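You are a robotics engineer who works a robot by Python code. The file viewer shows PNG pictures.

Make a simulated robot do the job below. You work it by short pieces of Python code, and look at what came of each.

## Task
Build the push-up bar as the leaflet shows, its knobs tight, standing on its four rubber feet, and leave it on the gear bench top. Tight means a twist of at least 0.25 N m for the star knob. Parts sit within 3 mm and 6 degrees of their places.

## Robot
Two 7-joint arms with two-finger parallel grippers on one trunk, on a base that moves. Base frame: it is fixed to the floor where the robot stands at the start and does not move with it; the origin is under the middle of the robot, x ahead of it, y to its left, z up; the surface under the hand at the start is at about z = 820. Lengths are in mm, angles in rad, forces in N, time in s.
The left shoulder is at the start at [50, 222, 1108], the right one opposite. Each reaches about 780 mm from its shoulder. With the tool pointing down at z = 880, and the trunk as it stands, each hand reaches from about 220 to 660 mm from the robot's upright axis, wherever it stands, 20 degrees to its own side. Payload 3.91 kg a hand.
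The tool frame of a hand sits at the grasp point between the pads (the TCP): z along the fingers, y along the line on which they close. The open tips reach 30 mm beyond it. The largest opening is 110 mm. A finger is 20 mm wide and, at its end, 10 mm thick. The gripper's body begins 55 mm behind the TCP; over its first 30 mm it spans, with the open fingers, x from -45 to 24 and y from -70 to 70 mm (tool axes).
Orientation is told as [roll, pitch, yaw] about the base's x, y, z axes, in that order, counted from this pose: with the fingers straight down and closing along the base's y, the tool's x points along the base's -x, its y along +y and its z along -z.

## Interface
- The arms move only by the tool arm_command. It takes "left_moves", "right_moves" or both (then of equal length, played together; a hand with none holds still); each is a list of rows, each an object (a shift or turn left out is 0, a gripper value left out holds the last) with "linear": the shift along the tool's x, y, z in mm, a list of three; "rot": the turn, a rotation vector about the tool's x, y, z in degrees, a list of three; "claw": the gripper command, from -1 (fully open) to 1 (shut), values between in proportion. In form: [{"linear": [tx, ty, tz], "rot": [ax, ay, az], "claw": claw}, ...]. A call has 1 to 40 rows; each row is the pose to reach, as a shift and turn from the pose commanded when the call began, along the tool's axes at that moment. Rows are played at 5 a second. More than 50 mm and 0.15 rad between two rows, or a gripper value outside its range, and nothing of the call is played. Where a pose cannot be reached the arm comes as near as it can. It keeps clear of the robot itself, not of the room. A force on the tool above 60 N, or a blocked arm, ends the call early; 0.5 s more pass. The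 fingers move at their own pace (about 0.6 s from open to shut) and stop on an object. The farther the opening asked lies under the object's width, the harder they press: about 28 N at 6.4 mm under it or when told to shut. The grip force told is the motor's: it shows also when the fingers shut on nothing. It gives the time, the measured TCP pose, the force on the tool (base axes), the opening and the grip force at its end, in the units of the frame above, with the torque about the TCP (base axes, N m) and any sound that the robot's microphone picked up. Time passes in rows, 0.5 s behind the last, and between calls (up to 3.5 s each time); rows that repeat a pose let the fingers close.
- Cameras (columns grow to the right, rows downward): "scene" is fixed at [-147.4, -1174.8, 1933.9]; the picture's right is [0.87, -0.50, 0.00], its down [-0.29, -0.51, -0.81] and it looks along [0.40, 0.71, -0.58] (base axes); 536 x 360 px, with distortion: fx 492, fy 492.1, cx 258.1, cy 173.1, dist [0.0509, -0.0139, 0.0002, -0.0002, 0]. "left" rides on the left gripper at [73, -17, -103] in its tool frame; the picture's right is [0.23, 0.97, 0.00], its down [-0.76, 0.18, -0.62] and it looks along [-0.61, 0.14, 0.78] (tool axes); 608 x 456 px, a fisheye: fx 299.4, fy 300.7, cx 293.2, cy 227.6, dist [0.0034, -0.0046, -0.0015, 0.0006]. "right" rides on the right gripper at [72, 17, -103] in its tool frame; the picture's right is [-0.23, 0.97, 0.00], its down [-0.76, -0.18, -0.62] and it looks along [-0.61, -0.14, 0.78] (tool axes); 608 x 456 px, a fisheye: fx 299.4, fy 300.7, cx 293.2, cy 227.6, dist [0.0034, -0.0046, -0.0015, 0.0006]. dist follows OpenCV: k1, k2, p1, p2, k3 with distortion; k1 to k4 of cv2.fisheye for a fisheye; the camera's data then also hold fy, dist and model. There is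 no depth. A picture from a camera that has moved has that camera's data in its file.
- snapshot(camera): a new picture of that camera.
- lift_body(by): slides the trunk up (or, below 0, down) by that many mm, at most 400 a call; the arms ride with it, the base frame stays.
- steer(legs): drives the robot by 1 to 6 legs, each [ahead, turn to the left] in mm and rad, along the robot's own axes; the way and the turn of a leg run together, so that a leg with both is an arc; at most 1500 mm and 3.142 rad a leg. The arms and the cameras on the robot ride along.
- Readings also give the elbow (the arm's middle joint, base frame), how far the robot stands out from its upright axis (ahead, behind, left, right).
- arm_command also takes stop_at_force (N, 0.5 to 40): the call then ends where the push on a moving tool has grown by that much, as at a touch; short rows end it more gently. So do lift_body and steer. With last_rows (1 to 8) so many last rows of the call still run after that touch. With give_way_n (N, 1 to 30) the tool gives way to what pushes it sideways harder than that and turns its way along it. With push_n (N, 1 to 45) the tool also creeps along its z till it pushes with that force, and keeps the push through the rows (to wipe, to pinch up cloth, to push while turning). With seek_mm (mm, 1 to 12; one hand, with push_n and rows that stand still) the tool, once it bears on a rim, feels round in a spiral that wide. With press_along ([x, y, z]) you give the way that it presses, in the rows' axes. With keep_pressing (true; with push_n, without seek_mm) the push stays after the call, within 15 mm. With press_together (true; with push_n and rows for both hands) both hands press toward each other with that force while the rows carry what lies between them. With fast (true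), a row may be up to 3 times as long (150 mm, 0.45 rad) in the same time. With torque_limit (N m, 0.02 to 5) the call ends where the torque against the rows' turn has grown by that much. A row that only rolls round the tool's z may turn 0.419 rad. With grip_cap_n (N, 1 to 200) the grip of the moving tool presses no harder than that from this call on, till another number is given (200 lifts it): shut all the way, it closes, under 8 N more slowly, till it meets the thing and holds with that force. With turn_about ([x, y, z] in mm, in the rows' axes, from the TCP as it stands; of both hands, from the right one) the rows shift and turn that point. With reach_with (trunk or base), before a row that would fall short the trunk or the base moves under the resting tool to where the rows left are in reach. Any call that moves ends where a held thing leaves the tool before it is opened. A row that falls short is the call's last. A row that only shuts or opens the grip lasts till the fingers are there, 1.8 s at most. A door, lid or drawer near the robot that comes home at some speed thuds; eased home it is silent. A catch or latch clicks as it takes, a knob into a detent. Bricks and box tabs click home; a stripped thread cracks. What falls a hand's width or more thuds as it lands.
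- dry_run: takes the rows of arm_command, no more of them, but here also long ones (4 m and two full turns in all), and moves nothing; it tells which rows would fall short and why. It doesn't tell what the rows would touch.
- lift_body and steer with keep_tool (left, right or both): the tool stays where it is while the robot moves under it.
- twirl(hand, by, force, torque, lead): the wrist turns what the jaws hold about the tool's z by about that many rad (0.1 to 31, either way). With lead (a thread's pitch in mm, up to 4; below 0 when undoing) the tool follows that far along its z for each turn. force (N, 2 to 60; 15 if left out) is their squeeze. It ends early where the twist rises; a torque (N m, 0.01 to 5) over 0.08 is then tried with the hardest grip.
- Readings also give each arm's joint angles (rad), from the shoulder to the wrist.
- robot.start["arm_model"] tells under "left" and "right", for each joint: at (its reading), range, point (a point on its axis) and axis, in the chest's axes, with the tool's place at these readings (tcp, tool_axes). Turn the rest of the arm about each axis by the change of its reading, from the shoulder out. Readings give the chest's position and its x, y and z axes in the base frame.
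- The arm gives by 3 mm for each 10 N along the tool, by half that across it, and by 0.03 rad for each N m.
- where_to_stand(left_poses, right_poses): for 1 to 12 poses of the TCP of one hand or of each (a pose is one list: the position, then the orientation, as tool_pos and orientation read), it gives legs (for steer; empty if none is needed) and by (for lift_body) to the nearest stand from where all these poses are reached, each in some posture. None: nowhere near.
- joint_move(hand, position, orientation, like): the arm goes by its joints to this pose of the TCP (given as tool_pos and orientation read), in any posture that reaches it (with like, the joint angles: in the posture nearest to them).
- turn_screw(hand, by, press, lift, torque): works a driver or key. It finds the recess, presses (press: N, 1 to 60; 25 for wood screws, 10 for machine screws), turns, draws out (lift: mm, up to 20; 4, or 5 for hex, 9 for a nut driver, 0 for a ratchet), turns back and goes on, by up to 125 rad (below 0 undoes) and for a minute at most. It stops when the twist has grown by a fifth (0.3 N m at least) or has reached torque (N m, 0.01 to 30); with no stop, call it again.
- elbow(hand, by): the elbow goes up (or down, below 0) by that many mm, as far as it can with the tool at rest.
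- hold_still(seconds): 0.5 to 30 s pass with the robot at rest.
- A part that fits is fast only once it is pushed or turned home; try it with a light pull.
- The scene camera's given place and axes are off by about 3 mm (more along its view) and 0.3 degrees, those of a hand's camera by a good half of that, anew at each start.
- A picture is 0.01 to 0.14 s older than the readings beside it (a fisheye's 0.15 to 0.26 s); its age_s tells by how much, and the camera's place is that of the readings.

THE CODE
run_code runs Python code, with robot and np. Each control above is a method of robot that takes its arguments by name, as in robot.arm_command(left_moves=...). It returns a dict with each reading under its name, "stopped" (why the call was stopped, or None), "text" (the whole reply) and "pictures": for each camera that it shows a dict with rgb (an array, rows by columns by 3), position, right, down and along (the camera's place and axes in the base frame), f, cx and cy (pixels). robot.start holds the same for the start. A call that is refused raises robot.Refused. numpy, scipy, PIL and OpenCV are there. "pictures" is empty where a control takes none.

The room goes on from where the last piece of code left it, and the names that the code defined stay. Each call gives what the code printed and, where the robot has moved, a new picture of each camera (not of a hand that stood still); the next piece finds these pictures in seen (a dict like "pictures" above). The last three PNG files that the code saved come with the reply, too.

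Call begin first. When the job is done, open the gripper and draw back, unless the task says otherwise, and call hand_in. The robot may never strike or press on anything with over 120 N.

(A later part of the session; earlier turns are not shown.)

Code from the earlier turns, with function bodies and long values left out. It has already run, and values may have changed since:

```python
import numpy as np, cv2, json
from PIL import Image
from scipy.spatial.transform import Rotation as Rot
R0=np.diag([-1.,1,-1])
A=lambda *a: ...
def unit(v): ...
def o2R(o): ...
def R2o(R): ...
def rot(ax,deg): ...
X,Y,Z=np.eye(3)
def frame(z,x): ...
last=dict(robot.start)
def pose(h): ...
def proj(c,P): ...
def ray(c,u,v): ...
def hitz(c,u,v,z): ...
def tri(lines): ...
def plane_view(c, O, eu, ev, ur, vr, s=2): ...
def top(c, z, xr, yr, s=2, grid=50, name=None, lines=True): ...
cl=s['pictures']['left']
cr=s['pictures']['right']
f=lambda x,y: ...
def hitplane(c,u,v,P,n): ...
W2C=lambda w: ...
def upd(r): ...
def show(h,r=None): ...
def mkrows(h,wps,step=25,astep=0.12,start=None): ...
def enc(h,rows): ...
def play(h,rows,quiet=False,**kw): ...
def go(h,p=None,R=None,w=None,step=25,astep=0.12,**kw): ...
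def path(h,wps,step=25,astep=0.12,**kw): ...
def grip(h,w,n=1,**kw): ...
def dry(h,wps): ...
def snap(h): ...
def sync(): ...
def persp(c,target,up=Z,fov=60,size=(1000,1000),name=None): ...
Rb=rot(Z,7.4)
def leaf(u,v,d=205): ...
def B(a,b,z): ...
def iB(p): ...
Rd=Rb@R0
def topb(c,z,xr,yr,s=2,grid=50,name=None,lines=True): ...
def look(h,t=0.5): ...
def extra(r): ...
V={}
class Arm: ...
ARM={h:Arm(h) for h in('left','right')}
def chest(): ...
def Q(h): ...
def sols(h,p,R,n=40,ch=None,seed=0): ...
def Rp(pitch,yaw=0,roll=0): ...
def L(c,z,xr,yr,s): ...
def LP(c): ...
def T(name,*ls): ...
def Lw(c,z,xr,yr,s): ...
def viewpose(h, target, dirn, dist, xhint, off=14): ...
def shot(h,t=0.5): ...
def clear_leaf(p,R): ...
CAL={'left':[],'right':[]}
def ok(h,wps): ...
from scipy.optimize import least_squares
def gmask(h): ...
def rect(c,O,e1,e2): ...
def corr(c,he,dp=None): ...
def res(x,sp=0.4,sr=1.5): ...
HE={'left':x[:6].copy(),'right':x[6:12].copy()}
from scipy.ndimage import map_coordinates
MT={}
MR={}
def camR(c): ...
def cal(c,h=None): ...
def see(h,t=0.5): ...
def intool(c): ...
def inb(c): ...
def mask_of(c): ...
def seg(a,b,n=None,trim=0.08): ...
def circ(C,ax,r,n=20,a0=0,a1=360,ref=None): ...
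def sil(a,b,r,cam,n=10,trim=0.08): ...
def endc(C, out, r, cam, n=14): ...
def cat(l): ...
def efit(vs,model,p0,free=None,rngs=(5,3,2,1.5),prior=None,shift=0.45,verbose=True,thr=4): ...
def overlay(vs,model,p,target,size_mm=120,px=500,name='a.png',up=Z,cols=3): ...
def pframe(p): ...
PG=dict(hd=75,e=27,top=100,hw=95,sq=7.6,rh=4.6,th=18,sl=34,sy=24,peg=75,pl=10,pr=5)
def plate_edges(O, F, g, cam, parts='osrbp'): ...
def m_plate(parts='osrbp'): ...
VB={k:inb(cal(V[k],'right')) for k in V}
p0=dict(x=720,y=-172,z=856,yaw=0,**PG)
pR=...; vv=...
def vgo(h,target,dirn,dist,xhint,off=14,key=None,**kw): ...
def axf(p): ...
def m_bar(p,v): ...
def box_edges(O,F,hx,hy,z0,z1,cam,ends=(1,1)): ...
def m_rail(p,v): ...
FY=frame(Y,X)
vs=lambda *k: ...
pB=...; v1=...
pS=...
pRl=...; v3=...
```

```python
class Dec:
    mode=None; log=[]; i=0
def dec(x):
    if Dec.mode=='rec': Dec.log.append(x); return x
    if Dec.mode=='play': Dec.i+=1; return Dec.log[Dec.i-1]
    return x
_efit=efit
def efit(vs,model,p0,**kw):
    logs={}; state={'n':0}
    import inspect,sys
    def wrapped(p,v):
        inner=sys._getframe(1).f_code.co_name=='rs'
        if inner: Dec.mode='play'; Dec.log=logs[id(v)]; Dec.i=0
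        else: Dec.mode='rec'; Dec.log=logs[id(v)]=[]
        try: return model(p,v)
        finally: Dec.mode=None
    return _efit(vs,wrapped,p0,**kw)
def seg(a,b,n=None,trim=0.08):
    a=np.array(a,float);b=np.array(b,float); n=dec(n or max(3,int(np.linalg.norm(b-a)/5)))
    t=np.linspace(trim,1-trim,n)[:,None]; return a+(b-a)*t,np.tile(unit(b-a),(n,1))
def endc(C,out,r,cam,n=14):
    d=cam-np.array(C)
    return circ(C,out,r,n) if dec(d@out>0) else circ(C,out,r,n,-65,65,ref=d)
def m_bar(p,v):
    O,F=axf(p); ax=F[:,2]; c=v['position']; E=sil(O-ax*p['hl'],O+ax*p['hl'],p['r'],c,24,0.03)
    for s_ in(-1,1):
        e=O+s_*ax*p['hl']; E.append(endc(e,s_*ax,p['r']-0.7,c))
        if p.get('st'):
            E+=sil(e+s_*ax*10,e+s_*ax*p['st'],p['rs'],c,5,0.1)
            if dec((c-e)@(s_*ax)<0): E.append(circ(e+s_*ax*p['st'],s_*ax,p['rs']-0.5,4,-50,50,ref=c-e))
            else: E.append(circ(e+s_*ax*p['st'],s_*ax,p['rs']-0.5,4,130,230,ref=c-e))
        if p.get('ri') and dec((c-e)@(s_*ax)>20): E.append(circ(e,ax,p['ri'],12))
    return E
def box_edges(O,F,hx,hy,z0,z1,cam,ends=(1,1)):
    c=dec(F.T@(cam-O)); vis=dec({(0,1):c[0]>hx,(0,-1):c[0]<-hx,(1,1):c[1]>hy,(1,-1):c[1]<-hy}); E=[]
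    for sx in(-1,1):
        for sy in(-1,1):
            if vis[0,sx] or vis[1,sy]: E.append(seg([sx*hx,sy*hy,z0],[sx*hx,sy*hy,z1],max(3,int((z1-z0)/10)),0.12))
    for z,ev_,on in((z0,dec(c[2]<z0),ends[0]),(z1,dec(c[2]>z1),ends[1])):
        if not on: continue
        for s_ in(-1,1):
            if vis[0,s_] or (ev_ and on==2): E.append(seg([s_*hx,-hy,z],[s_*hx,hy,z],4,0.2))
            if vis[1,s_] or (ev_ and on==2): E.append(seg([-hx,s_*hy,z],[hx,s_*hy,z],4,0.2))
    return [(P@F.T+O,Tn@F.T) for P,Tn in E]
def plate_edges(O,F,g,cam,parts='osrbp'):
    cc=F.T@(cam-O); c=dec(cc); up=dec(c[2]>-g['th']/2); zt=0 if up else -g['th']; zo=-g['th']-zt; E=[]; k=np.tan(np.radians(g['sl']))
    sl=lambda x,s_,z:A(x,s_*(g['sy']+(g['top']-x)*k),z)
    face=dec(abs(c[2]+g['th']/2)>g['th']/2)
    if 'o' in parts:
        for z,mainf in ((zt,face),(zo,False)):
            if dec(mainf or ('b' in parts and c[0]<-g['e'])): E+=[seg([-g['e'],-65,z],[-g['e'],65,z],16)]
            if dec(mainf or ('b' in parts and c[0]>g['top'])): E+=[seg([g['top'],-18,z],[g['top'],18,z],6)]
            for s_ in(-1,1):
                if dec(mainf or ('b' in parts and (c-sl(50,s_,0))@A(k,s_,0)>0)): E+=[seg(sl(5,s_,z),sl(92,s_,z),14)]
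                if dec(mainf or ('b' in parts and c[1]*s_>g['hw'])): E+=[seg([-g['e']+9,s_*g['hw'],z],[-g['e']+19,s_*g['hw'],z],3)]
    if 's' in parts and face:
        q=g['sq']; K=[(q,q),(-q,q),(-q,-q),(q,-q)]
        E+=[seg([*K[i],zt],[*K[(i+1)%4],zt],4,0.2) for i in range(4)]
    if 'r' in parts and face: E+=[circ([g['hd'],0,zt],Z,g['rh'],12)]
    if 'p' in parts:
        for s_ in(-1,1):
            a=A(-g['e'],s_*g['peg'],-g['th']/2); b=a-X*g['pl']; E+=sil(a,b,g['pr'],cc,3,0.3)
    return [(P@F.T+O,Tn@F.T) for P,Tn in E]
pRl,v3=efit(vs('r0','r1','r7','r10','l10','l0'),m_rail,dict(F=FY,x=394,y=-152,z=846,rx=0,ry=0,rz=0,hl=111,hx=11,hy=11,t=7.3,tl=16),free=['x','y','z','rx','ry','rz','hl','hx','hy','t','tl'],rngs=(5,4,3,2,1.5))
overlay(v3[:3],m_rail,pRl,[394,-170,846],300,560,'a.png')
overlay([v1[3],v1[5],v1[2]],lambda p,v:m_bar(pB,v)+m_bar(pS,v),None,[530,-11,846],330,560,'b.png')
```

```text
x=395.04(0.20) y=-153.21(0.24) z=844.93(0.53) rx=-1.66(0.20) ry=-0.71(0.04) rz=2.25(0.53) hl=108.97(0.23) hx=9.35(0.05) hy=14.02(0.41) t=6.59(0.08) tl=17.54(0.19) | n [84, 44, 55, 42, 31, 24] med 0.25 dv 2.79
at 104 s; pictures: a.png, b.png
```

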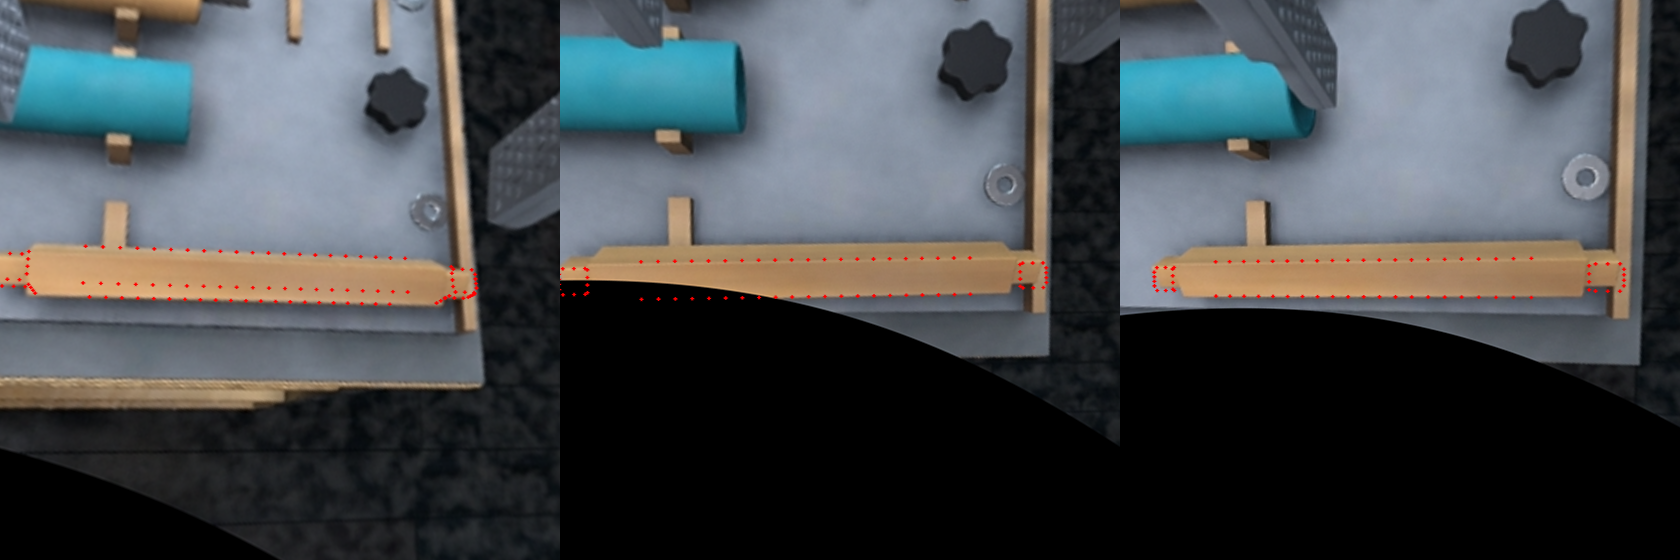

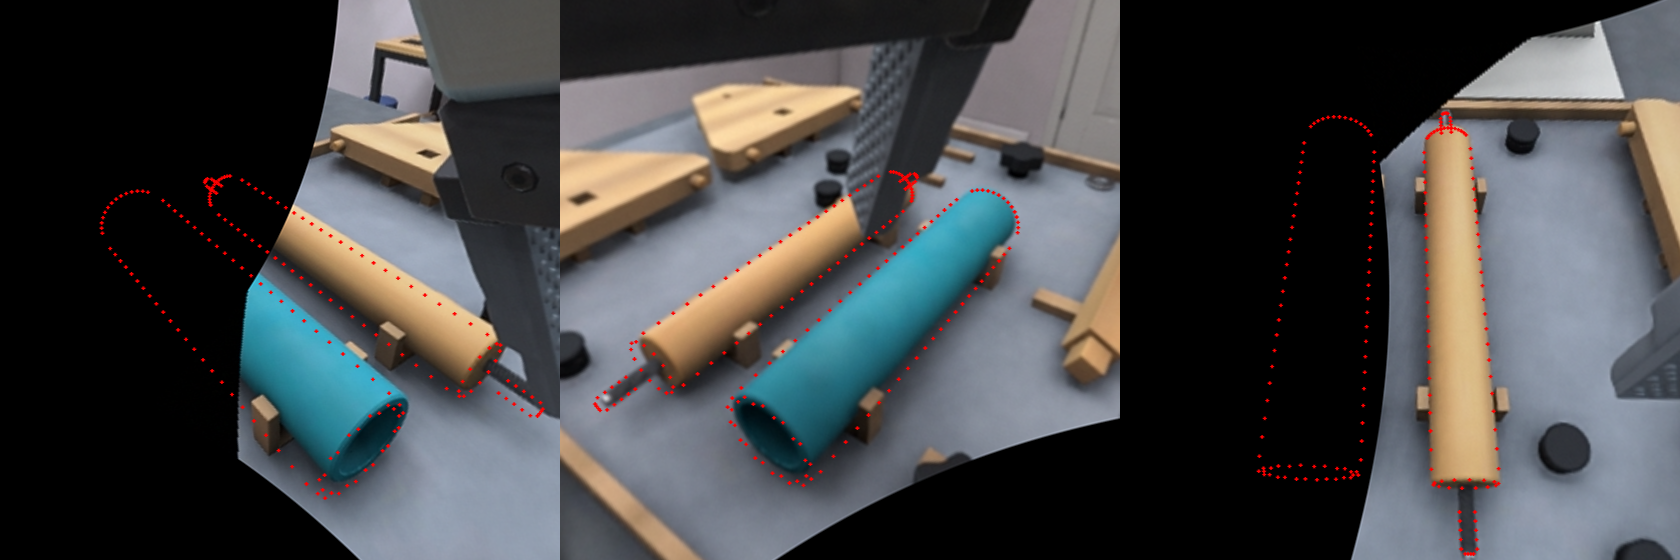

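```python
pB,v1=efit(vs('r0','r1','r2','r7','r8','r10','l2','l10'),m_bar,dict(F=FY,x=560,y=-11,z=851,rx=0,ry=0,hl=109,r=16,st=28,rs=3.8),free=['x','y','z','rx','ry','hl','r','st','rs'],rngs=(4,3,2,1.5))
pS,v2=efit(vs('r0','r1','r8','r10','l2','l10','l0'),m_bar,dict(F=FY,x=486,y=-11,z=856,rx=0,ry=0,hl=106,r=21,ri=17),free=['x','y','z','rx','ry','hl','r','ri'],rngs=(4,3,2,1.5))
pRl,v3=efit(vs('r0','r1','r7','r10','l10','l0','l2'),m_rail,dict(F=FY,x=396,y=-153,z=848,rx=0,ry=-0.6,rz=0,hl=109,hx=11,hy=11,t=7,tl=16),free=['x','y','z','rx','ry','rz','hl','hx','hy','t','tl'],rngs=(3,3,2,1.5))
overlay([v3[0],v3[2],v3[6]],m_rail,pRl,[394,-150,846],300,500,'a.png')
overlay([v1[4],v1[6]],lambda p,v:m_bar(pB,v)+m_bar(pS,v),None,[530,-11,846],330,560,'b.png')
```

```text
x=560.86(0.25) y=-12.52(0.19) z=849.67(0.32) rx=0.08(0.06) ry=-0.10(0.04) hl=109.70(0.12) r=15.57(0.04) st=28.45(0.12) rs=3.58(0.05) | n [69, 79, 70, 57, 32, 79, 49, 73] med 0.25 dv 1.63
x=489.31(0.21) y=-10.61(0.19) z=852.70(0.30) rx=0.05(0.06) ry=-0.22(0.04) hl=107.90(0.11) r=20.56(0.04) ri=19.86(0.12) | n [64, 80, 22, 69, 86, 88, 86] med 0.23 dv 1.55
x=394.89(0.18) y=-153.37(0.23) z=850.93(0.41) rx=-0.61(0.13) ry=-0.91(0.03) rz=4.01(0.39) hl=108.16(0.20) hx=11.34(0.05) hy=6.05(0.24) t=6.18(0.06) tl=15.66(0.15) | n [98, 47, 40, 40, 21, 21, 70] med 0.14 dv 1.7
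at 104 s; pictures: a.png, b.png
```

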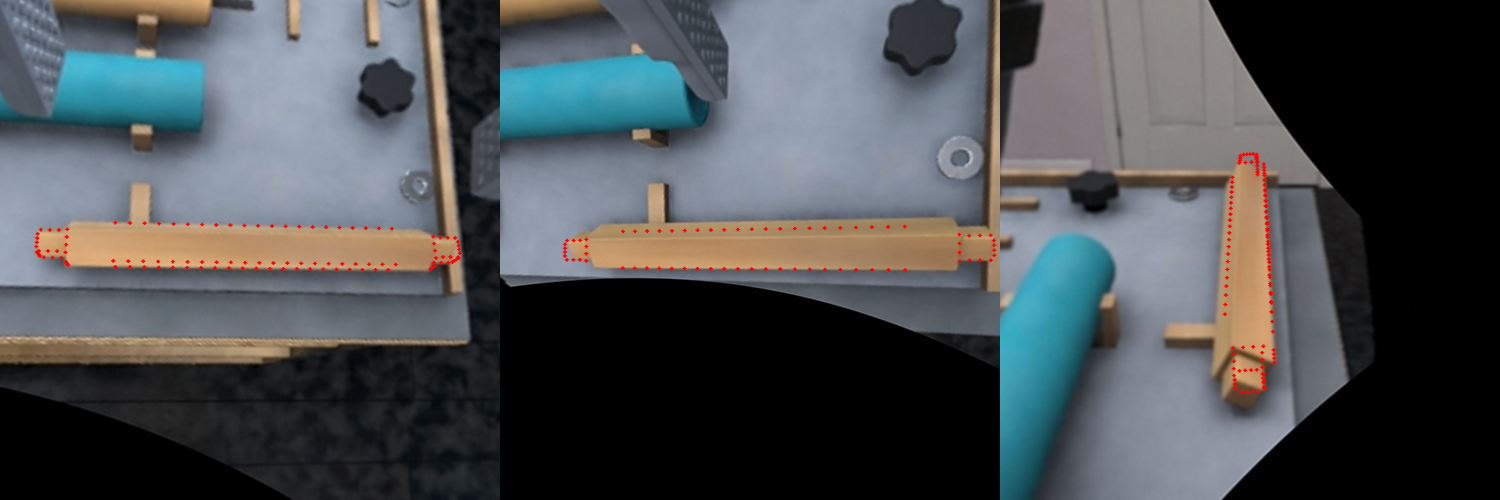

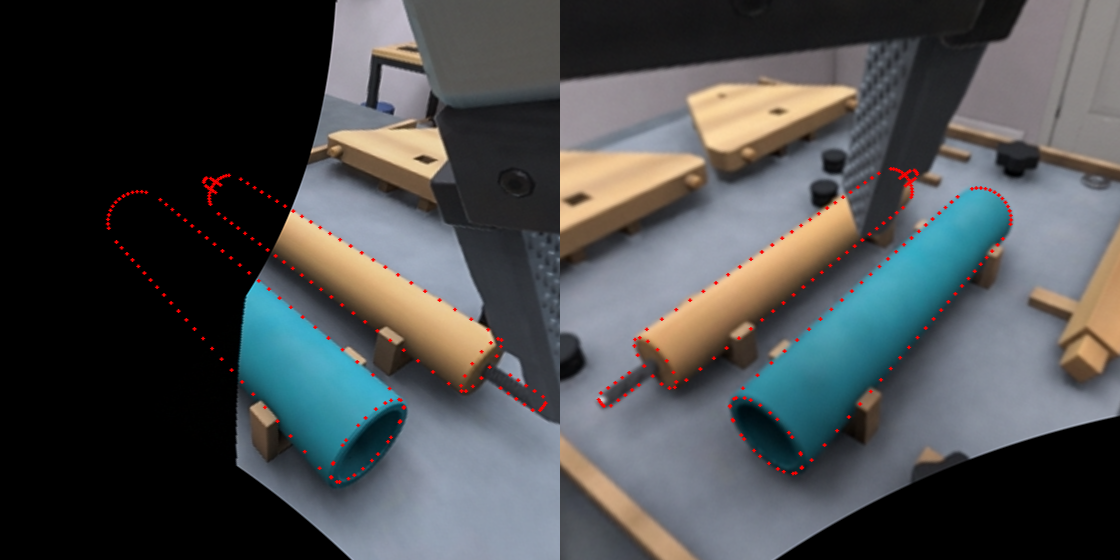

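```python
for rz in(-25,):
    pRl,v3=efit(vs('r0','r1','r7','r10','l10','l0','l2'),m_rail,dict(F=FY,x=396,y=-153,z=846,rx=-0.5,ry=-0.6,rz=rz,hl=109,hx=10,hy=10,t=7,tl=16),free=['x','y','z','rx','ry','rz','hl','hx','hy','t','tl'],rngs=(3,3,2,1.5))
overlay([v3[0],v3[2],v3[6]],m_rail,pRl,[394,-150,846],300,500,'a.png')
def m_disc(p,v):
    O=A(p['x'],p['y'],p['z']); E=[circ(O,Z,p['r'],20)]
    if p.get('ri'): E.append(circ(O,Z,p['ri'],10))
    if p.get('H'): E.append(circ(O-Z*p['H'],Z,p['r'],8,-60,60,ref=v['position']-O))
    return E
def m_knob(p,v):
    t=np.radians(np.arange(0,360,10)+5); rr=p['r']+p['amp']*np.cos(6*(t-np.radians(p['ph']))); dr=-6*p['amp']*np.sin(6*(t-np.radians(p['ph'])))
    O,F=pframe(p); e=np.c_[np.cos(t),np.sin(t),0*t]; e2=np.c_[-np.sin(t),np.cos(t),0*t]; Tn=dr[:,None]*e+rr[:,None]*e2
    return [(O+(rr[:,None]*e)@F.T,(Tn/np.linalg.norm(Tn,axis=1,keepdims=True))@F.T)]
FT={}
for n,(a,b) in enumerate([(611,-103),(640,-155),(612,-197)]):
    FT[n],v=efit(vs('r2','r8','r10','r1'),m_disc,dict(x=a,y=b,z=844,r=11,H=17),rngs=(3,2,1.5))
FT[3],v4=efit(vs('r2','l2','l10','l0'),m_disc,dict(x=612,y=115,z=844,r=11,H=17),rngs=(4,3,2,1.5))
W1,v5=efit(vs('r0','r1','r7','r10','l2'),m_disc,dict(x=442,y=-267,z=829,r=12,ri=4.3),rngs=(3,2,1.5))
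W2,v6=efit(vs('r0','r2','r7','r8','r10'),m_disc,dict(x=598,y=-263,z=829,r=12,ri=4.3),rngs=(3,2,1.5))
KR,v7=efit(vs('r0','r1','r7','r8','r10'),m_knob,dict(x=506,y=-241,z=853,r=18,amp=2,ph=-10),rngs=(3,3,2,1.5))
KL,v8=efit(vs('r0','l0','l10'),m_knob,dict(x=411,y=75,z=853,r=18,amp=2,ph=-10),rngs=(3,3,2,1.5))
def tiles(items,name,px=300,cols=5):
    ims=[]
    for v,m,p,t,sz in items:
        overlay([v],m,p,t,sz,px,'_t.png'); ims.append(np.array(Image.open('_t.png')))
    import os; os.remove('_t.png')
    cols=min(cols,len(ims))
    while len(ims)%cols: ims.append(np.zeros_like(ims[0]))
    Image.fromarray(np.vstack([np.hstack(ims[i:i+cols]) for i in range(0,len(ims),cols)])).save(name)
c3=lambda p:A(p['x'],p['y'],p['z'])
tiles([(v[1],m_disc,FT[2],c3(FT[2]),60),(v4[1],m_disc,FT[3],c3(FT[3]),60),(v5[2],m_disc,W1,c3(W1),60),(v5[4],m_disc,W1,c3(W1),60),(v6[3],m_disc,W2,c3(W2),60),(v7[3],m_knob,KR,c3(KR),70),(VB['l2'],m_knob,KR,c3(KR),70),(v8[0],m_knob,KL,c3(KL),80),(v8[2],m_knob,KL,c3(KL),80),(VB['r6'],None,None,c3(W2),70)],'b.png')
```

```text
x=397.14(0.18) y=-153.06(0.22) z=842.42(0.36) rx=-0.31(0.09) ry=-0.84(0.02) rz=-29.77(0.28) hl=109.56(0.16) hx=10.42(0.04) hy=10.75(0.11) t=6.65(0.04) tl=16.31(0.10) | n [107, 92, 111, 58, 32, 31, 104] med 0.13 dv 1.17
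x=614.44(0.88) y=-103.19(0.43) z=840.82(1.48) r=11.40(0.11) H=13.24(0.38) | n [28, 0, 0, 28] med 0.17 dv 0.39
x=642.45(0.75) y=-155.72(0.27) z=842.47(0.82) r=11.39(0.09) H=13.16(0.25) | n [28, 19, 28, 11] med 0.14 dv 0.85
x=612.16(0.65) y=-197.46(0.25) z=844.84(0.79) r=11.40(0.09) H=21.47(0.37) | n [21, 24, 25, 21] med 0.30 dv 1.01
x=616.70(0.40) y=117.81(0.27) z=842.68(0.45) r=11.41(0.09) H=12.39(0.22) | n [28, 28, 28, 17] med 0.23 dv 1.38
x=444.52(0.28) y=-267.46(0.34) z=829.89(0.59) r=12.21(0.08) ri=4.41(0.10) | n [24, 27, 23, 20, 19] med 0.35 dv 0.24
x=600.80(0.58) y=-263.98(0.35) z=828.42(0.78) r=11.47(0.08) ri=4.56(0.12) | n [24, 30, 5, 16, 30] med 0.21 dv 1.12
x=508.43(0.61) y=-242.08(0.37) z=849.90(1.10) r=19.14(0.11) amp=1.16(0.07) ph=-11.50(0.58) | n [30, 32, 32, 19, 34] med 0.44 dv 0.57
x=412.63(0.30) y=73.83(0.31) z=850.23(0.62) r=17.42(0.07) amp=1.80(0.08) ph=-5.95(0.47) | n [34, 33, 35] med 0.14 dv 0.53
at 104 s; pictures: a.png, b.png
```

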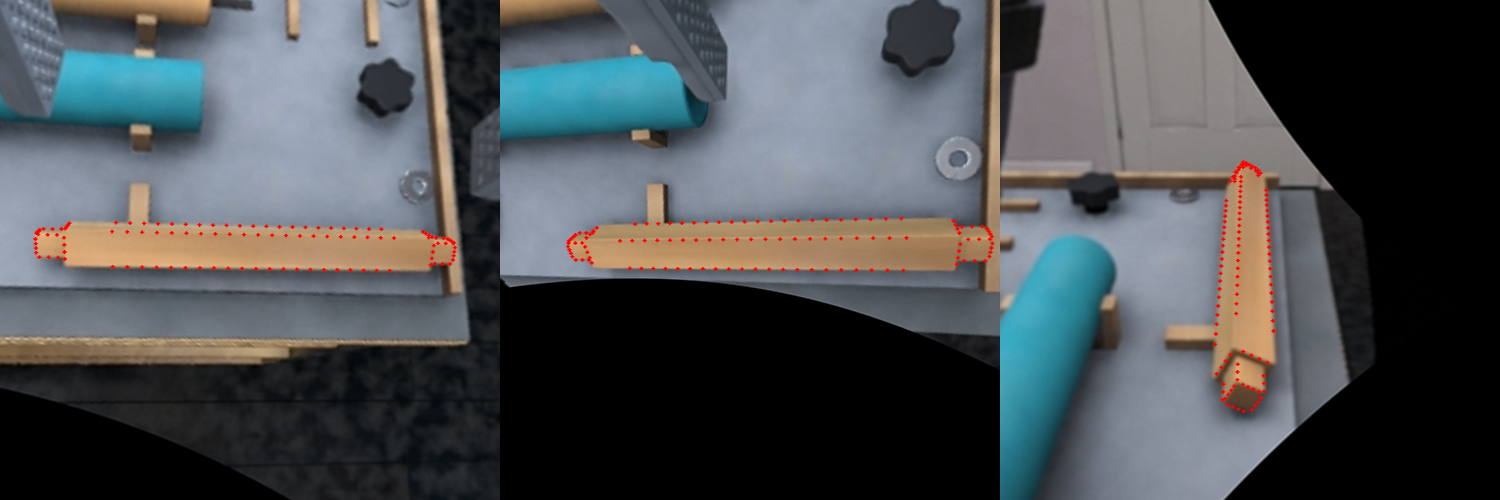

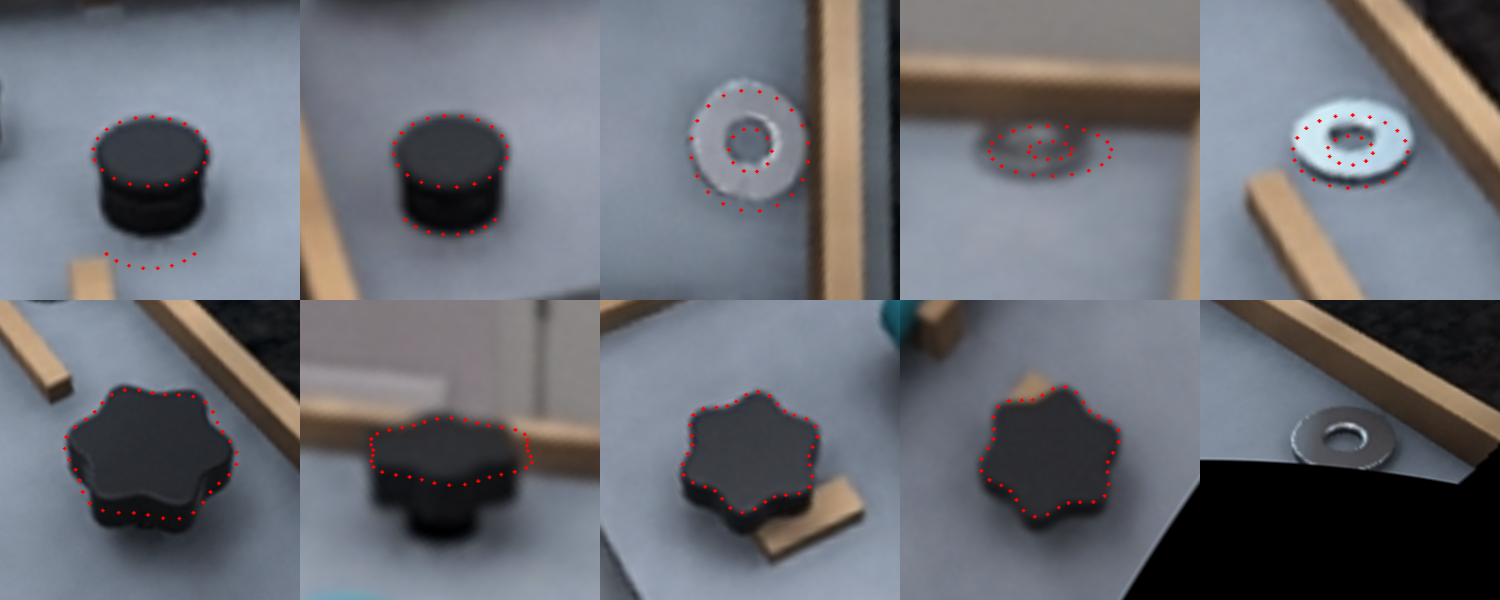

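```python
cs2=seen['scene']
im=topb(cs2,0,(-700,2300),(-1500,900),0.36,200); im.save('a.png')
for nm,(u,v,z) in dict(near_corner=(260,268,820),far_corner=(383,199,820),leg_far=(357,325,0),floor_obj=(518,290,0),shelf_leg=(463,256,0)).items(): print(nm,iB(hitz(cs2,u,v,z)))
im=topb(cal(dict(cr,w=110),'right'),0,(-400,2000),(-2400,0),0.36,200); im.save('b.png')
pL,vv=efit(vs('r2','r4','r5','l10','r6'),m_plate('osrb'),dict(x=720,y=34,z=860.8,yaw=0),rngs=(4,3,2,1.5))
```

```text
near_corner [ 345.3  -305.61  820.  ]
far_corner [ 904.7 -304.5  820. ]
leg_far [ 964.07 -248.06    0.  ]
floor_obj [1765.14 -579.38    0.  ]
shelf_leg [1753.74 -276.91    0.  ]
x=719.69(0.26) y=36.62(0.23) z=859.98(0.25) yaw=-0.03(0.06) | n [40, 83, 100, 27, 74] med 0.12 dv 2.1
at 104 s; pictures: a.png, b.png
```

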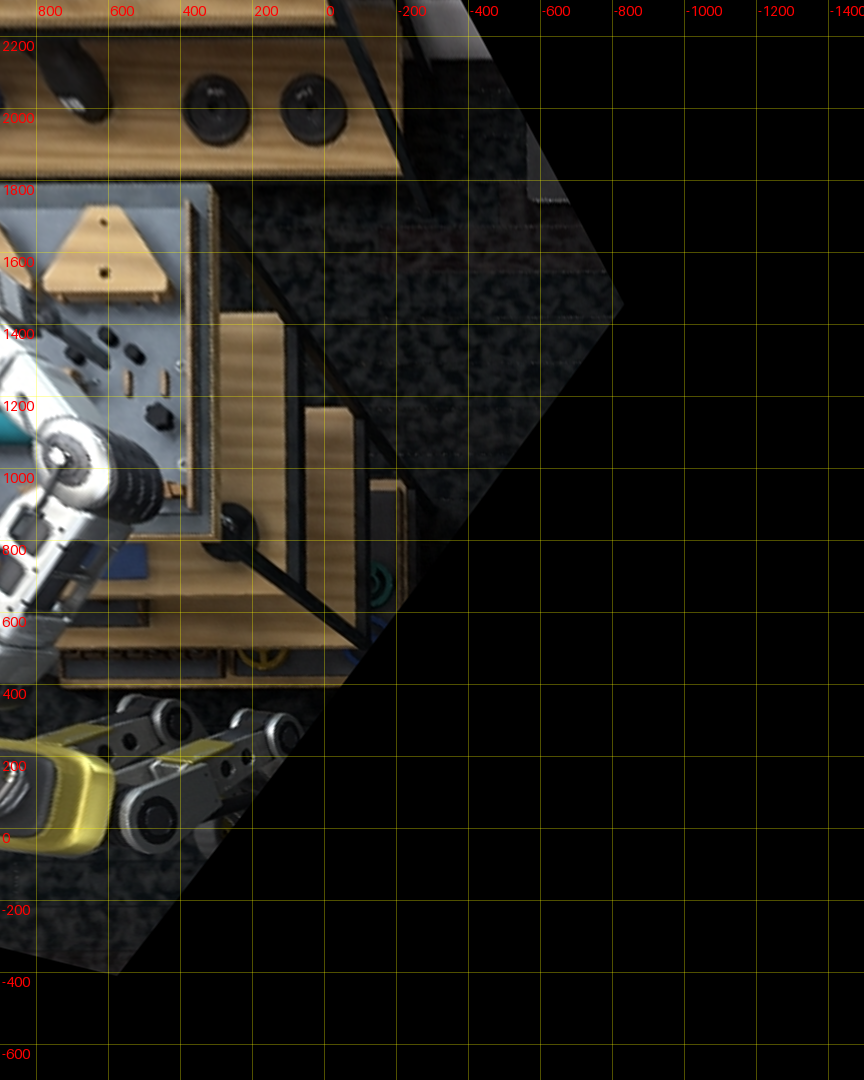

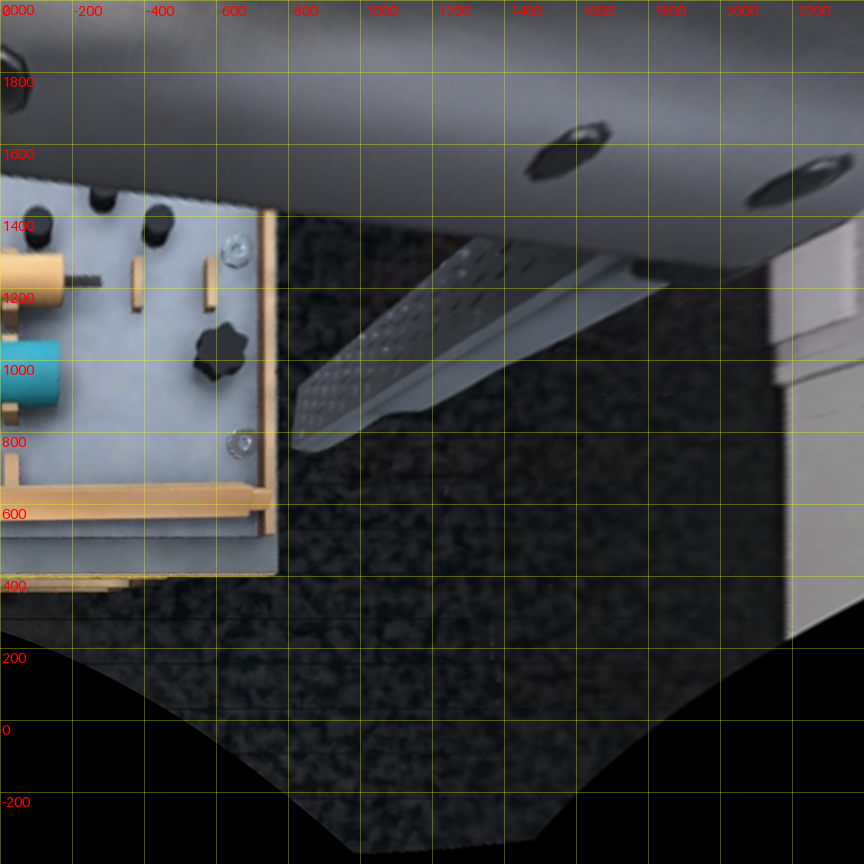

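```python
def stand(a0,b0,psi,zc): return B(a0,b0,zc),Rb@rot(Z,psi)
def Rh(yaw,down=0,up=True):
    # tool pointing along bench yaw, 'down' degrees under level, closing level, camera above (up) or below
    z=rot(Z,yaw)@A(np.cos(np.radians(down)),0,-np.sin(np.radians(down))); return frame(z,Z if up else -Z)
def Rv(yaw,down=0,side=1):
    # closing upright; camera on the left (1) or right (-1) of the pointing direction
    z=rot(Z,yaw)@A(np.cos(np.radians(down)),0,-np.sin(np.radians(down))); return frame(z,side*np.cross(Z,z))
def Rt(yaw,pitch=0):
    # pointing down, camera on the side opposite to yaw, pitched toward yaw
    return rot(Z,yaw)@rot(Y,-pitch)@R0
def best(h,p,R,ch,n=14):
    o=sols(h,B(*p),Rb@R,n,ch)
    return ' '.join('[m%.2f q1 %.1f q6 %.1f q7 %.1f ez%.0f]'%(m,q[0],q[5],q[6],e[2]) for m,q,e in o[:2]) if o else 'NONE'
FR=FY@rot(X,pRl['rx'])@rot(Y,pRl['ry'])@rot(Z,pRl['rz']); print(FR)
keys=[('left',(561,-12,850),Rt(90,0),'bar'),('left',(489,-11,853),Rt(90,0),'sleeve'),('left',(397,-153,842),frame(-FR[:,1]*np.sign(FR[2,1]),-Y),'rail'),
('left',(796,-171,975),Rh(45,0,False),'bar in, cam below'),('left',(796,-171,975),Rh(45,0,True),'bar in, cam above'),('left',(796,-171,1230),Rh(45,0,False),'sleeve high'),
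('left',(720,-171,975),Rh(0,0,False),'rail in +a'),('left',(720,-171,975),Rh(90,0,False),'rail in +b'),
('left',(690,36,890),Rv(0,15,1),'plate pick'),('left',(690,36,890),Rv(0,15,-1),'plate pick2'),('left',(690,-171,1100),Rv(0,0,1),'plate place'),('left',(690,-171,1100),Rv(0,0,-1),'plate place2'),
('right',(796,-171,1120),Rt(90),'knob'),('right',(601,-264,858),Rt(90),'washer2'),('right',(509,-242,870),Rt(90),'knobR'),('left',(447,-267,858),Rt(90),'washer1')]
for st in[(660,-620,70,1100),(640,-620,80,1100)]:
    print(st); ch=stand(*st)
    for h,p,R,nm in keys: print('  ',h,nm,best(h,p,R,ch))
```

```text
[[ 0.87  0.5  -0.01]
 [ 0.02  0.    1.  ]
 [ 0.5  -0.87 -0.01]]
(660, -620, 70, 1100)
   left bar [m0.64 q1 1.6 q6 -1.4 q7 0.8 ez1098] [m0.39 q1 1.2 q6 1.6 q7 -2.3 ez1032]
   left sleeve [m0.64 q1 1.6 q6 -1.4 q7 0.7 ez1099] [m0.38 q1 1.2 q6 1.6 q7 -2.5 ez1031]
   left rail [m0.60 q1 -0.4 q6 -1.4 q7 0.4 ez999] [m0.59 q1 0.0 q6 -0.9 q7 0.2 ez1151]
   left bar in, cam below [m0.31 q1 0.4 q6 -0.8 q7 0.8 ez847] [m0.16 q1 0.6 q6 0.9 q7 -2.0 ez898]
   left bar in, cam above [m0.31 q1 0.5 q6 -0.8 q7 -2.2 ez861] [m0.09 q1 0.4 q6 0.8 q7 0.9 ez853]
   left sleeve high [m0.19 q1 1.7 q6 1.2 q7 -1.9 ez1140] [m0.03 q1 -0.7 q6 -0.9 q7 1.9 ez1292]
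   left rail in +a [m0.53 q1 0.2 q6 -0.9 q7 -0.9 ez854] [m0.53 q1 1.5 q6 0.5 q7 0.6 ez1088]
   left rail in +b [m0.27 q1 0.0 q6 1.1 q7 -2.4 ez807] [m0.05 q1 2.1 q6 2.0 q7 -0.4 ez1224]
   left plate pick [m0.73 q1 1.1 q6 1.1 q7 -0.1 ez997] [m0.55 q1 0.9 q6 1.5 q7 0.1 ez932]
   left plate pick2 [m0.73 q1 0.9 q6 -1.2 q7 0.1 ez958] [m0.31 q1 1.5 q6 -1.7 q7 -0.6 ez1068]
   left plate place [m0.42 q1 0.5 q6 -1.4 q7 -2.1 ez861] [m0.42 q1 1.9 q6 0.4 q7 -0.3 ez1130]
   left plate place2 [m0.42 q1 -0.7 q6 0.6 q7 2.3 ez1213] [m0.42 q1 0.7 q6 -0.6 q7 0.8 ez991]
   right knob [m0.18 q1 2.0 q6 1.8 q7 -2.4 ez1231]
   right washer2 [m0.07 q1 1.6 q6 1.4 q7 -1.8 ez1098] [m0.06 q1 1.6 q6 -1.4 q7 1.3 ez1106]
   right knobR NONE
   left washer1 [m0.06 q1 1.8 q6 -1.4 q7 1.2 ez1092] [m0.06 q1 -0.1 q6 -1.1 q7 1.2 ez1168]
(640, -620, 80, 1100)
   left bar [m0.60 q1 1.5 q6 -1.4 q7 0.7 ez1086] [m0.43 q1 1.4 q6 1.6 q7 -2.4 ez1043]
   left sleeve [m0.62 q1 1.6 q6 -1.4 q7 0.6 ez1093] [m0.41 q1 1.3 q6 1.6 q7 -2.5 ez1042]
   left rail [m0.78 q1 1.4 q6 -1.1 q7 0.4 ez1084] [m0.35 q1 0.4 q6 1.5 q7 -2.6 ez975]
   left bar in, cam below [m0.10 q1 0.1 q6 -0.7 q7 -0.3 ez821]
   left bar in, cam above [m0.50 q1 0.6 q6 -0.8 q7 -2.2 ez871] [m0.06 q1 0.6 q6 0.8 q7 0.9 ez864]
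   left sleeve high [m0.15 q1 1.7 q6 1.1 q7 -1.9 ez1150]
   left rail in +a [m0.71 q1 0.5 q6 -1.0 q7 -1.0 ez854] [m0.71 q1 1.1 q6 0.4 q7 1.5 ez995]
   left rail in +b [m0.17 q1 0.1 q6 1.1 q7 -2.3 ez818] [m0.05 q1 1.9 q6 2.0 q7 -0.7 ez1185]
   left plate pick NONE
   left plate pick2 NONE
   left plate place [m0.59 q1 0.6 q6 -1.3 q7 -2.1 ez878] [m0.59 q1 1.6 q6 0.4 q7 -0.1 ez1113]
   left plate place2 [m0.59 q1 1.0 q6 -0.6 q7 0.8 ez987] [m0.59 q1 0.7 q6 1.1 q7 -2.1 ez889]
   right knob [m0.17 q1 2.0 q6 1.8 q7 -2.3 ez1228]
   right washer2 [m0.34 q1 1.6 q6 1.4 q7 -1.7 ez1104] [m0.32 q1 1.7 q6 -1.3 q7 1.5 ez1125]
   right knobR NONE
   left washer1 [m0.19 q1 -0.8 q6 -0.9 q7 1.3 ez1223] [m0.19 q1 1.7 q6 -1.4 q7 1.3 ez1113]
at 104 s; pictures: none, as the robot has not moved
```

```python
def rv(ax,ang): return Rot.from_rotvec(np.outer(np.atleast_1d(ang),ax))
def dec3(Rm,w1,w2,w3):
    # Rm = R(w1,a)R(w2,b)R(w3,c) with w3 parallel or antiparallel to w1
    F=frame(w1,np.cross(w2,w1)); sg=np.sign(w1@w3)
    M=F.T@Rm@F; b=np.arccos(np.clip(M[:,2,2],-1,1)); a=np.arctan2(M[:,1,2],M[:,0,2]); c=np.arctan2(M[:,2,1],-M[:,2,0])
    return [np.c_[a,b,c*sg],np.c_[a+np.pi,-b,(c+np.pi)*sg]]
for h,a in ARM.items():
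    a.t0,a.R00,a.P0,a.W0=a.fk(np.zeros(7))
print(ARM['left'].W0,ARM['left'].P0)
def allik(h,p,R,ch=None,n=90):
    c0,C=ch or chest(); a=ARM[h]; p=C.T@(np.array(p)-c0); R=C.T@R
    S=a.P0[1]; E=a.P0[3]; W=a.P0[5]; Wd=p-R[:,2]*190; D=np.linalg.norm(Wd-S)
    g=np.linspace(0.1,2.513,400); Wg=E+rv(a.W0[3],g).apply(W-E); dg=np.linalg.norm(Wg-S,axis=1); i=dg.argmax(); g=g[i:]; dg=dg[i:]
    if D>dg[0] or D<dg[-1]: return np.zeros((0,7)),np.zeros((0,3)),C@Wd+c0
    q4=np.interp(D,dg[::-1],g[::-1]); R4=rv(a.W0[3],q4)[0]; W1=E+R4.apply(W-E)
    Ra=Rot.align_vectors([unit(Wd-S)],[unit(W1-S)])[0]; Rs=rv(unit(Wd-S),np.linspace(0,2*np.pi,n,endpoint=False))*Ra
    El=S+Rs.apply(E-S); Rw=(Rs*R4).inv().as_matrix()@(R@a.R00.T); out=[];els=[]
    for s1 in dec3(Rs.as_matrix(),*a.W0[:3]):
        for s2 in dec3(Rw,*a.W0[4:]):
            q=np.c_[s1,np.full(n,q4),s2]; mid=a.lim.mean(1); q=(q-mid+np.pi)%(2*np.pi)-np.pi+mid
            k=((q>a.lim[:,0])&(q<a.lim[:,1])).all(1); out.append(q[k]); els.append(El[k])
    return np.vstack(out),np.vstack(els)@C.T+c0,C@Wd+c0
q,e,w=allik('left',*pose('left')); i=np.abs(q-Q('left')).max(1).argmin(); print(q[i],Q('left'),e[i],last['left_elbow'])
q,e,w=allik('right',*pose('right')); i=np.abs(q-Q('right')).max(1).argmin(); print(q[i],Q('right'),e[i],last['right_elbow'])
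def margin(h,q): a=ARM[h]; return np.minimum(q-a.lim[:,0],a.lim[:,1]-q).min(-1)
def postures(h,p,R,ch=None,zmin=950,top=3):
    c0,C=ch or chest(); q,e,w=allik(h,p,R,ch); m=margin(h,q) if len(q) else np.zeros(0)
    lat=((e-c0)@C[:,1])*(1 if h=='left' else -1); fw=(e-c0)@C[:,0]
    k=(e[:,2]>zmin)&((lat>190)|(fw>230)); out=[]
    for i in np.argsort(-m):
        if k[i] and not any(np.abs(q[i]-o[1]).max()<1.5 for o in out): out.append((m[i],q[i],e[i]))
    return out[:top]
def best(h,p,R,ch=None,zmin=950):
    o=postures(h,B(*p),Rb@R,ch,zmin)
    return ' '.join('[m%.2f q1 %.1f q5 %.1f q6 %.1f q7 %.1f ez%.0f]'%(m,q[0],q[4],q[5],q[6],e[2]) for m,q,e in o) if o else 'NONE'
keys=[('left',(561,-12,850),Rt(90,0),'bar'),('left',(796,-171,975),Rh(10,0,False),'bar in, cam below'),('left',(796,-171,975),Rh(10,0,True),'bar in, cam above'),('left',(796,-171,1230),Rh(10,0,False),'sleeve high below'),('left',(796,-171,1230),Rh(10,0,True),'sleeve high above'),
('left',(720,-171,975),Rh(0,0,False),'rail below'),('left',(720,-171,975),Rh(0,0,True),'rail above'),
('left',(690,36,890),Rv(0,15,1),'plate pick'),('left',(690,-171,1100),Rv(0,0,1),'plate place'),
('right',(796,-171,1120),Rt(90),'knob'),('right',(601,-264,858),Rt(90),'washer2'),('left',(509,-242,870),Rt(90),'knobR'),('left',(447,-267,858),Rt(90),'washer1')]
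for st in[(600,-620,72,1110)]:
    print(st); ch=stand(*st)
    for h,p,R,nm in keys: print('  ',h,nm,best(h,p,R,ch))
```

```text
[[ 0. -1.  0.]
 [ 1.  0.  0.]
 [ 0.  0.  1.]
 [ 0. -1.  0.]
 [ 0.  0.  1.]
 [ 0. -1.  0.]
 [ 0.  0.  1.]] [[  50.    157.8     0.  ]
 [  50.    222.2     0.  ]
 [  50.03  222.16  -89.35]
 [  70.05  222.2  -297.61]
 [  50.02  222.19 -389.74]
 [  50.    222.16 -585.59]
 [  49.98  222.14 -640.59]]
[ 0.37  2.55 -0.45  2.02  2.43 -1.04  0.68] [-0.32  2.35  0.58  2.01  2.16 -1.27  0.89] [ 111.63  365.32 1363.08] [136.5, 424.1, 1308.7]
[ 0.31  1.58  0.78  1.7  -1.43  1.63 -2.35] [ 1.86  0.79 -1.53  1.7  -1.46  1.66 -2.35] [ 263.47 -419.6  1179.58] [259.6, -418.6, 1172.5]
(600, -620, 72, 1110)
   left bar [m0.68 q1 -0.1 q5 1.7 q6 -1.3 q7 0.9 ez1107] [m0.68 q1 -0.1 q5 -1.4 q6 1.3 q7 -2.3 ez1107]
   left bar in, cam below [m0.68 q1 -0.3 q5 1.9 q6 0.3 q7 -0.6 ez1061] [m0.68 q1 -0.4 q5 -0.1 q6 -0.1 q7 1.2 ez976] [m0.29 q1 -0.3 q5 -1.2 q6 -0.5 q7 2.7 ez1103]
   left bar in, cam above [m0.68 q1 -0.4 q5 2.1 q6 0.2 q7 2.3 ez1018] [m0.68 q1 -0.4 q5 -1.1 q6 -0.2 q7 -0.9 ez1018] [m0.42 q1 -0.4 q5 0.5 q6 -0.1 q7 -2.6 ez962]
   left sleeve high below [m0.65 q1 0.3 q5 -2.1 q6 0.2 q7 -2.3 ez1183] [m0.65 q1 -0.3 q5 1.0 q6 -1.1 q7 0.0 ez981] [m0.65 q1 0.4 q5 -0.2 q6 -0.1 q7 2.2 ez1241]
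   left sleeve high above [m0.65 q1 -0.4 q5 -2.2 q6 1.1 q7 -0.0 ez975] [m0.65 q1 0.4 q5 -0.6 q6 -0.1 q7 -0.5 ez1254] [m0.65 q1 0.3 q5 1.0 q6 -0.2 q7 -2.3 ez1183]
   left rail below [m0.65 q1 -0.4 q5 -0.2 q6 0.3 q7 1.4 ez999] [m0.51 q1 -0.4 q5 2.4 q6 -0.4 q7 -1.3 ez957] [m0.37 q1 -0.4 q5 -2.5 q6 -0.3 q7 -2.5 ez1057]
   left rail above [m0.65 q1 -0.4 q5 -0.2 q6 0.3 q7 -1.8 ez999] [m0.65 q1 -0.3 q5 -2.1 q6 -0.5 q7 0.3 ez1100] [m0.51 q1 -0.4 q5 2.4 q6 -0.4 q7 1.8 ez957]
   left plate pick [m0.50 q1 0.8 q5 -1.7 q6 1.4 q7 0.0 ez968] [m0.50 q1 -0.3 q5 -0.2 q6 1.1 q7 -0.2 ez1023] [m0.50 q1 2.3 q5 -2.0 q6 1.4 q7 0.0 ez968]
   left plate place [m0.50 q1 -0.0 q5 -1.3 q6 0.6 q7 1.0 ez961] [m0.50 q1 -0.0 q5 0.4 q6 0.3 q7 -0.4 ez1132] [m0.50 q1 -0.0 q5 2.3 q6 -0.4 q7 -2.4 ez1034]
   right knob [m0.45 q1 0.6 q5 2.4 q6 -1.6 q7 0.5 ez1300] [m0.39 q1 0.6 q5 -0.9 q6 1.6 q7 -2.6 ez1285]
   right washer2 [m0.70 q1 0.1 q5 1.6 q6 -1.3 q7 1.3 ez1122] [m0.70 q1 0.1 q5 -1.5 q6 1.3 q7 -1.8 ez1122]
   left knobR [m0.25 q1 -0.2 q5 -1.8 q6 1.6 q7 -1.6 ez1069] [m0.25 q1 -0.2 q5 1.4 q6 -1.5 q7 1.5 ez1087]
   left washer1 [m0.11 q1 -0.2 q5 -1.9 q6 1.8 q7 -1.8 ez990] [m0.11 q1 -0.2 q5 1.3 q6 -1.5 q7 1.4 ez1060]
at 104 s; pictures: none, as the robot has not moved
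```

```python
_dec3=dec3
def dec3(Rm,w1,w2,w3):
    if abs(w1@w3)>0.5: return _dec3(Rm,w1,w2,w3)
    Rq=rot(w2,90); o=_dec3(Rm@Rq.T,w1,w2,Rq@w3)
    return [s_+A(0,np.pi/2,0) for s_ in o]
for h in ARM:
    q,e,w=allik(h,*pose(h)); i=np.abs(q-Q(h)).max(1).argmin(); print(q[i],Q(h),e[i],last[h+'_elbow'])
for st in[(600,-620,72,1110),(640,-620,72,1110)]:
    print(st); ch=stand(*st)
    for h,p,R,nm in keys: print('  ',h,nm,best(h,p,R,ch))
```

```text
[-0.31  2.35  0.57  2.02  2.16 -1.26  0.89] [-0.32  2.35  0.58  2.01  2.16 -1.27  0.89] [ 133.82  424.8  1310.84] [136.5, 424.1, 1308.7]
[ 1.89  0.79 -1.58  1.7  -1.43  1.63 -2.35] [ 1.86  0.79 -1.53  1.7  -1.46  1.66 -2.35] [ 263.47 -419.6  1179.58] [259.6, -418.6, 1172.5]
(600, -620, 72, 1110)
   left bar [m0.68 q1 1.6 q5 1.7 q6 -1.3 q7 0.9 ez1107] [m0.68 q1 1.6 q5 -1.4 q6 1.3 q7 -2.3 ez1107] [m0.10 q1 1.0 q5 -0.7 q6 -1.9 q7 -0.0 ez966]
   left bar in, cam below [m0.68 q1 1.4 q5 1.9 q6 0.3 q7 -0.6 ez1061] [m0.68 q1 1.1 q5 -0.6 q6 -0.1 q7 1.8 ez989] [m0.22 q1 0.9 q5 -2.6 q6 0.1 q7 -2.6 ez962]
   left bar in, cam above [m0.68 q1 1.2 q5 2.1 q6 0.2 q7 2.3 ez1018] [m0.68 q1 1.1 q5 -0.9 q6 -0.1 q7 -1.0 ez1003] [m0.42 q1 0.9 q5 0.5 q6 -0.1 q7 -2.6 ez962]
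   left sleeve high below [m0.65 q1 1.9 q5 -2.1 q6 0.2 q7 -2.3 ez1183] [m0.65 q1 1.2 q5 1.1 q6 -0.8 q7 0.2 ez1022] [m0.65 q1 2.1 q5 0.3 q6 -0.1 q7 1.7 ez1226]
   left sleeve high above [m0.65 q1 1.5 q5 -2.0 q6 0.5 q7 0.4 ez1096] [m0.65 q1 2.1 q5 0.3 q6 -0.1 q7 -1.4 ez1226] [m0.32 q1 2.2 q5 2.5 q6 0.1 q7 2.7 ez1254]
   left rail below [m0.65 q1 1.1 q5 0.0 q6 0.3 q7 1.2 ez1013] [m0.51 q1 0.8 q5 2.4 q6 -0.4 q7 -1.3 ez957] [m0.37 q1 1.3 q5 -2.5 q6 -0.3 q7 -2.5 ez1057]
   left rail above [m0.65 q1 1.1 q5 0.0 q6 0.3 q7 -2.0 ez1013] [m0.64 q1 1.5 q5 -2.2 q6 -0.4 q7 0.4 ez1086] [m0.51 q1 0.8 q5 2.4 q6 -0.4 q7 1.8 ez957]
   left plate pick [m0.50 q1 1.0 q5 -1.7 q6 1.4 q7 0.0 ez968] [m0.50 q1 1.3 q5 -0.2 q6 1.1 q7 -0.2 ez1023] [m0.31 q1 1.4 q5 2.3 q6 1.5 q7 -0.5 ez1056]
   left plate place [m0.50 q1 0.8 q5 -1.3 q6 0.6 q7 1.0 ez961] [m0.50 q1 1.9 q5 0.8 q6 0.4 q7 -0.7 ez1164] [m0.50 q1 1.1 q5 2.3 q6 -0.4 q7 -2.4 ez1034]
   right knob [m0.45 q1 2.3 q5 2.4 q6 -1.6 q7 0.5 ez1300] [m0.39 q1 2.2 q5 -0.9 q6 1.6 q7 -2.6 ez1285]
   right washer2 [m0.33 q1 1.3 q5 -1.8 q6 1.6 q7 -1.8 ez1043] [m0.33 q1 1.3 q5 1.3 q6 -1.6 q7 1.3 ez1043]
   left knobR [m0.25 q1 1.7 q5 -1.7 q6 1.4 q7 -1.6 ez1122] [m0.25 q1 1.7 q5 1.5 q6 -1.4 q7 1.6 ez1122] [m0.18 q1 -1.0 q5 -1.5 q6 1.0 q7 -1.6 ez1220]
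   left washer1 [m0.11 q1 -1.0 q5 -1.7 q6 1.2 q7 -1.6 ez1166] [m0.11 q1 -0.8 q5 1.5 q6 -1.0 q7 1.5 ez1214] [m0.11 q1 0.8 q5 -1.9 q6 1.6 q7 -1.7 ez1043]
(640, -620, 72, 1110)
   left bar [m0.67 q1 1.6 q5 1.7 q6 -1.3 q7 0.8 ez1106] [m0.67 q1 1.6 q5 -1.5 q6 1.3 q7 -2.3 ez1106] [m0.10 q1 1.0 q5 -0.8 q6 -1.9 q7 -0.2 ez966]
   left bar in, cam below [m0.59 q1 1.3 q5 1.8 q6 0.2 q7 -0.5 ez1042] [m0.59 q1 1.0 q5 -0.4 q6 -0.0 q7 1.6 ez984] [m0.09 q1 0.9 q5 -2.3 q6 0.1 q7 -2.9 ez970]
   left bar in, cam above [m0.59 q1 1.0 q5 2.0 q6 0.1 q7 2.3 ez998] [m0.59 q1 0.8 q5 -1.9 q6 0.1 q7 -0.2 ez956] [m0.59 q1 1.0 q5 -0.4 q6 -0.0 q7 -1.6 ez984]
   left sleeve high below [m0.57 q1 1.9 q5 -2.0 q6 0.2 q7 -2.4 ez1189] [m0.57 q1 1.4 q5 1.3 q6 -0.6 q7 0.3 ez1085] [m0.57 q1 2.2 q5 -0.3 q6 -0.1 q7 2.3 ez1234]
   left sleeve high above [m0.57 q1 1.1 q5 -2.0 q6 1.0 q7 0.1 ez993] [m0.57 q1 2.2 q5 -0.3 q6 -0.1 q7 -0.8 ez1234] [m0.57 q1 1.9 q5 1.2 q6 -0.2 q7 -2.4 ez1189]
   left rail below [m0.60 q1 0.8 q5 -0.5 q6 0.4 q7 1.6 ez980] [m0.50 q1 0.6 q5 2.4 q6 -0.5 q7 -1.3 ez952] [m0.44 q1 1.5 q5 -2.4 q6 -0.4 q7 -2.6 ez1083]
   left rail above [m0.60 q1 0.8 q5 -0.5 q6 0.4 q7 -1.5 ez980] [m0.55 q1 1.5 q5 -2.3 q6 -0.5 q7 0.5 ez1097] [m0.50 q1 0.6 q5 2.4 q6 -0.5 q7 1.8 ez952]
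   left plate pick [m0.59 q1 0.9 q5 -1.7 q6 1.4 q7 0.1 ez956] [m0.59 q1 1.3 q5 -0.2 q6 1.1 q7 -0.2 ez1027] [m0.34 q1 1.4 q5 -0.8 q6 -1.6 q7 2.6 ez1060]
   left plate place [m0.46 q1 0.8 q5 -1.0 q6 0.6 q7 0.8 ez994] [m0.46 q1 2.0 q5 0.6 q6 0.4 q7 -0.5 ez1157] [m0.46 q1 0.7 q5 1.9 q6 -0.7 q7 -2.2 ez952]
   right knob [m0.46 q1 2.3 q5 2.4 q6 -1.6 q7 0.6 ez1301] [m0.43 q1 2.3 q5 -0.8 q6 1.6 q7 -2.6 ez1294]
   right washer2 [m0.19 q1 1.3 q5 -1.8 q6 1.6 q7 -1.8 ez1045] [m0.19 q1 1.3 q5 1.3 q6 -1.6 q7 1.3 ez1045]
   left knobR [m0.21 q1 -0.9 q5 -1.5 q6 1.0 q7 -1.7 ez1216] [m0.21 q1 -0.9 q5 1.6 q6 -1.1 q7 1.5 ez1200] [m0.21 q1 0.9 q5 -1.8 q6 1.7 q7 -1.8 ez1027]
   left washer1 [m0.09 q1 -1.0 q5 -1.8 q6 1.3 q7 -1.8 ez1128] [m0.09 q1 -0.8 q5 1.4 q6 -1.2 q7 1.3 ez1145] [m0.09 q1 1.2 q5 -1.8 q6 1.4 q7 -1.9 ez1092]
at 104 s; pictures: none, as the robot has not moved
```

```python
go('left',[380,230,1130],R0); go('right',[380,-200,1130],R0)
def base():
    x,y,t=last['robot x, y, heading']; p=iB([x,y,0]); return p[0],p[1],np.degrees(t)-7.4
def steer(legs,**kw):
    r=upd(robot.steer(legs=legs,**kw)); sync(); extra(r); print('base',np.round(base(),1),'out',last['stands out'],r['stopped']); return r
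print(base(),last['stands out'])
steer([[0,np.radians(-90-base()[2])]])
steer([[710,0]])
steer([[0,np.radians(0-base()[2])]])
```

```text
left pos [ 380.2  231.6 1131.8] ori [0.0, 0.001, -0.001] F [-0.5, 0.3, -0.2] T [-0.01, 0.01, 0.02] w 109.9 g 0.0
right pos [ 378.6 -201.3 1131.7] ori [0.005, -0.004, -0.001] F [0.3, -0.1, -0.7] T [0.02, 0.04, -0.06] w 110.0 g 0.0
(np.float64(2.199696954510829), np.float64(-1.6974490591224773), np.float64(-7.457295779513083)) [428.0, 293.0, 490.0, 492.0]
base [ -1.7  -3.8 -90. ] out [428.0, 293.0, 490.0, 490.0] None
base [   3.  -685.5  -89.6] out [428.0, 293.0, 490.0, 490.0] None
base [  -4.5 -687.4    1.1] out [428.0, 293.0, 490.0, 490.0] None
at 118 s; pictures: scene, right, left
```

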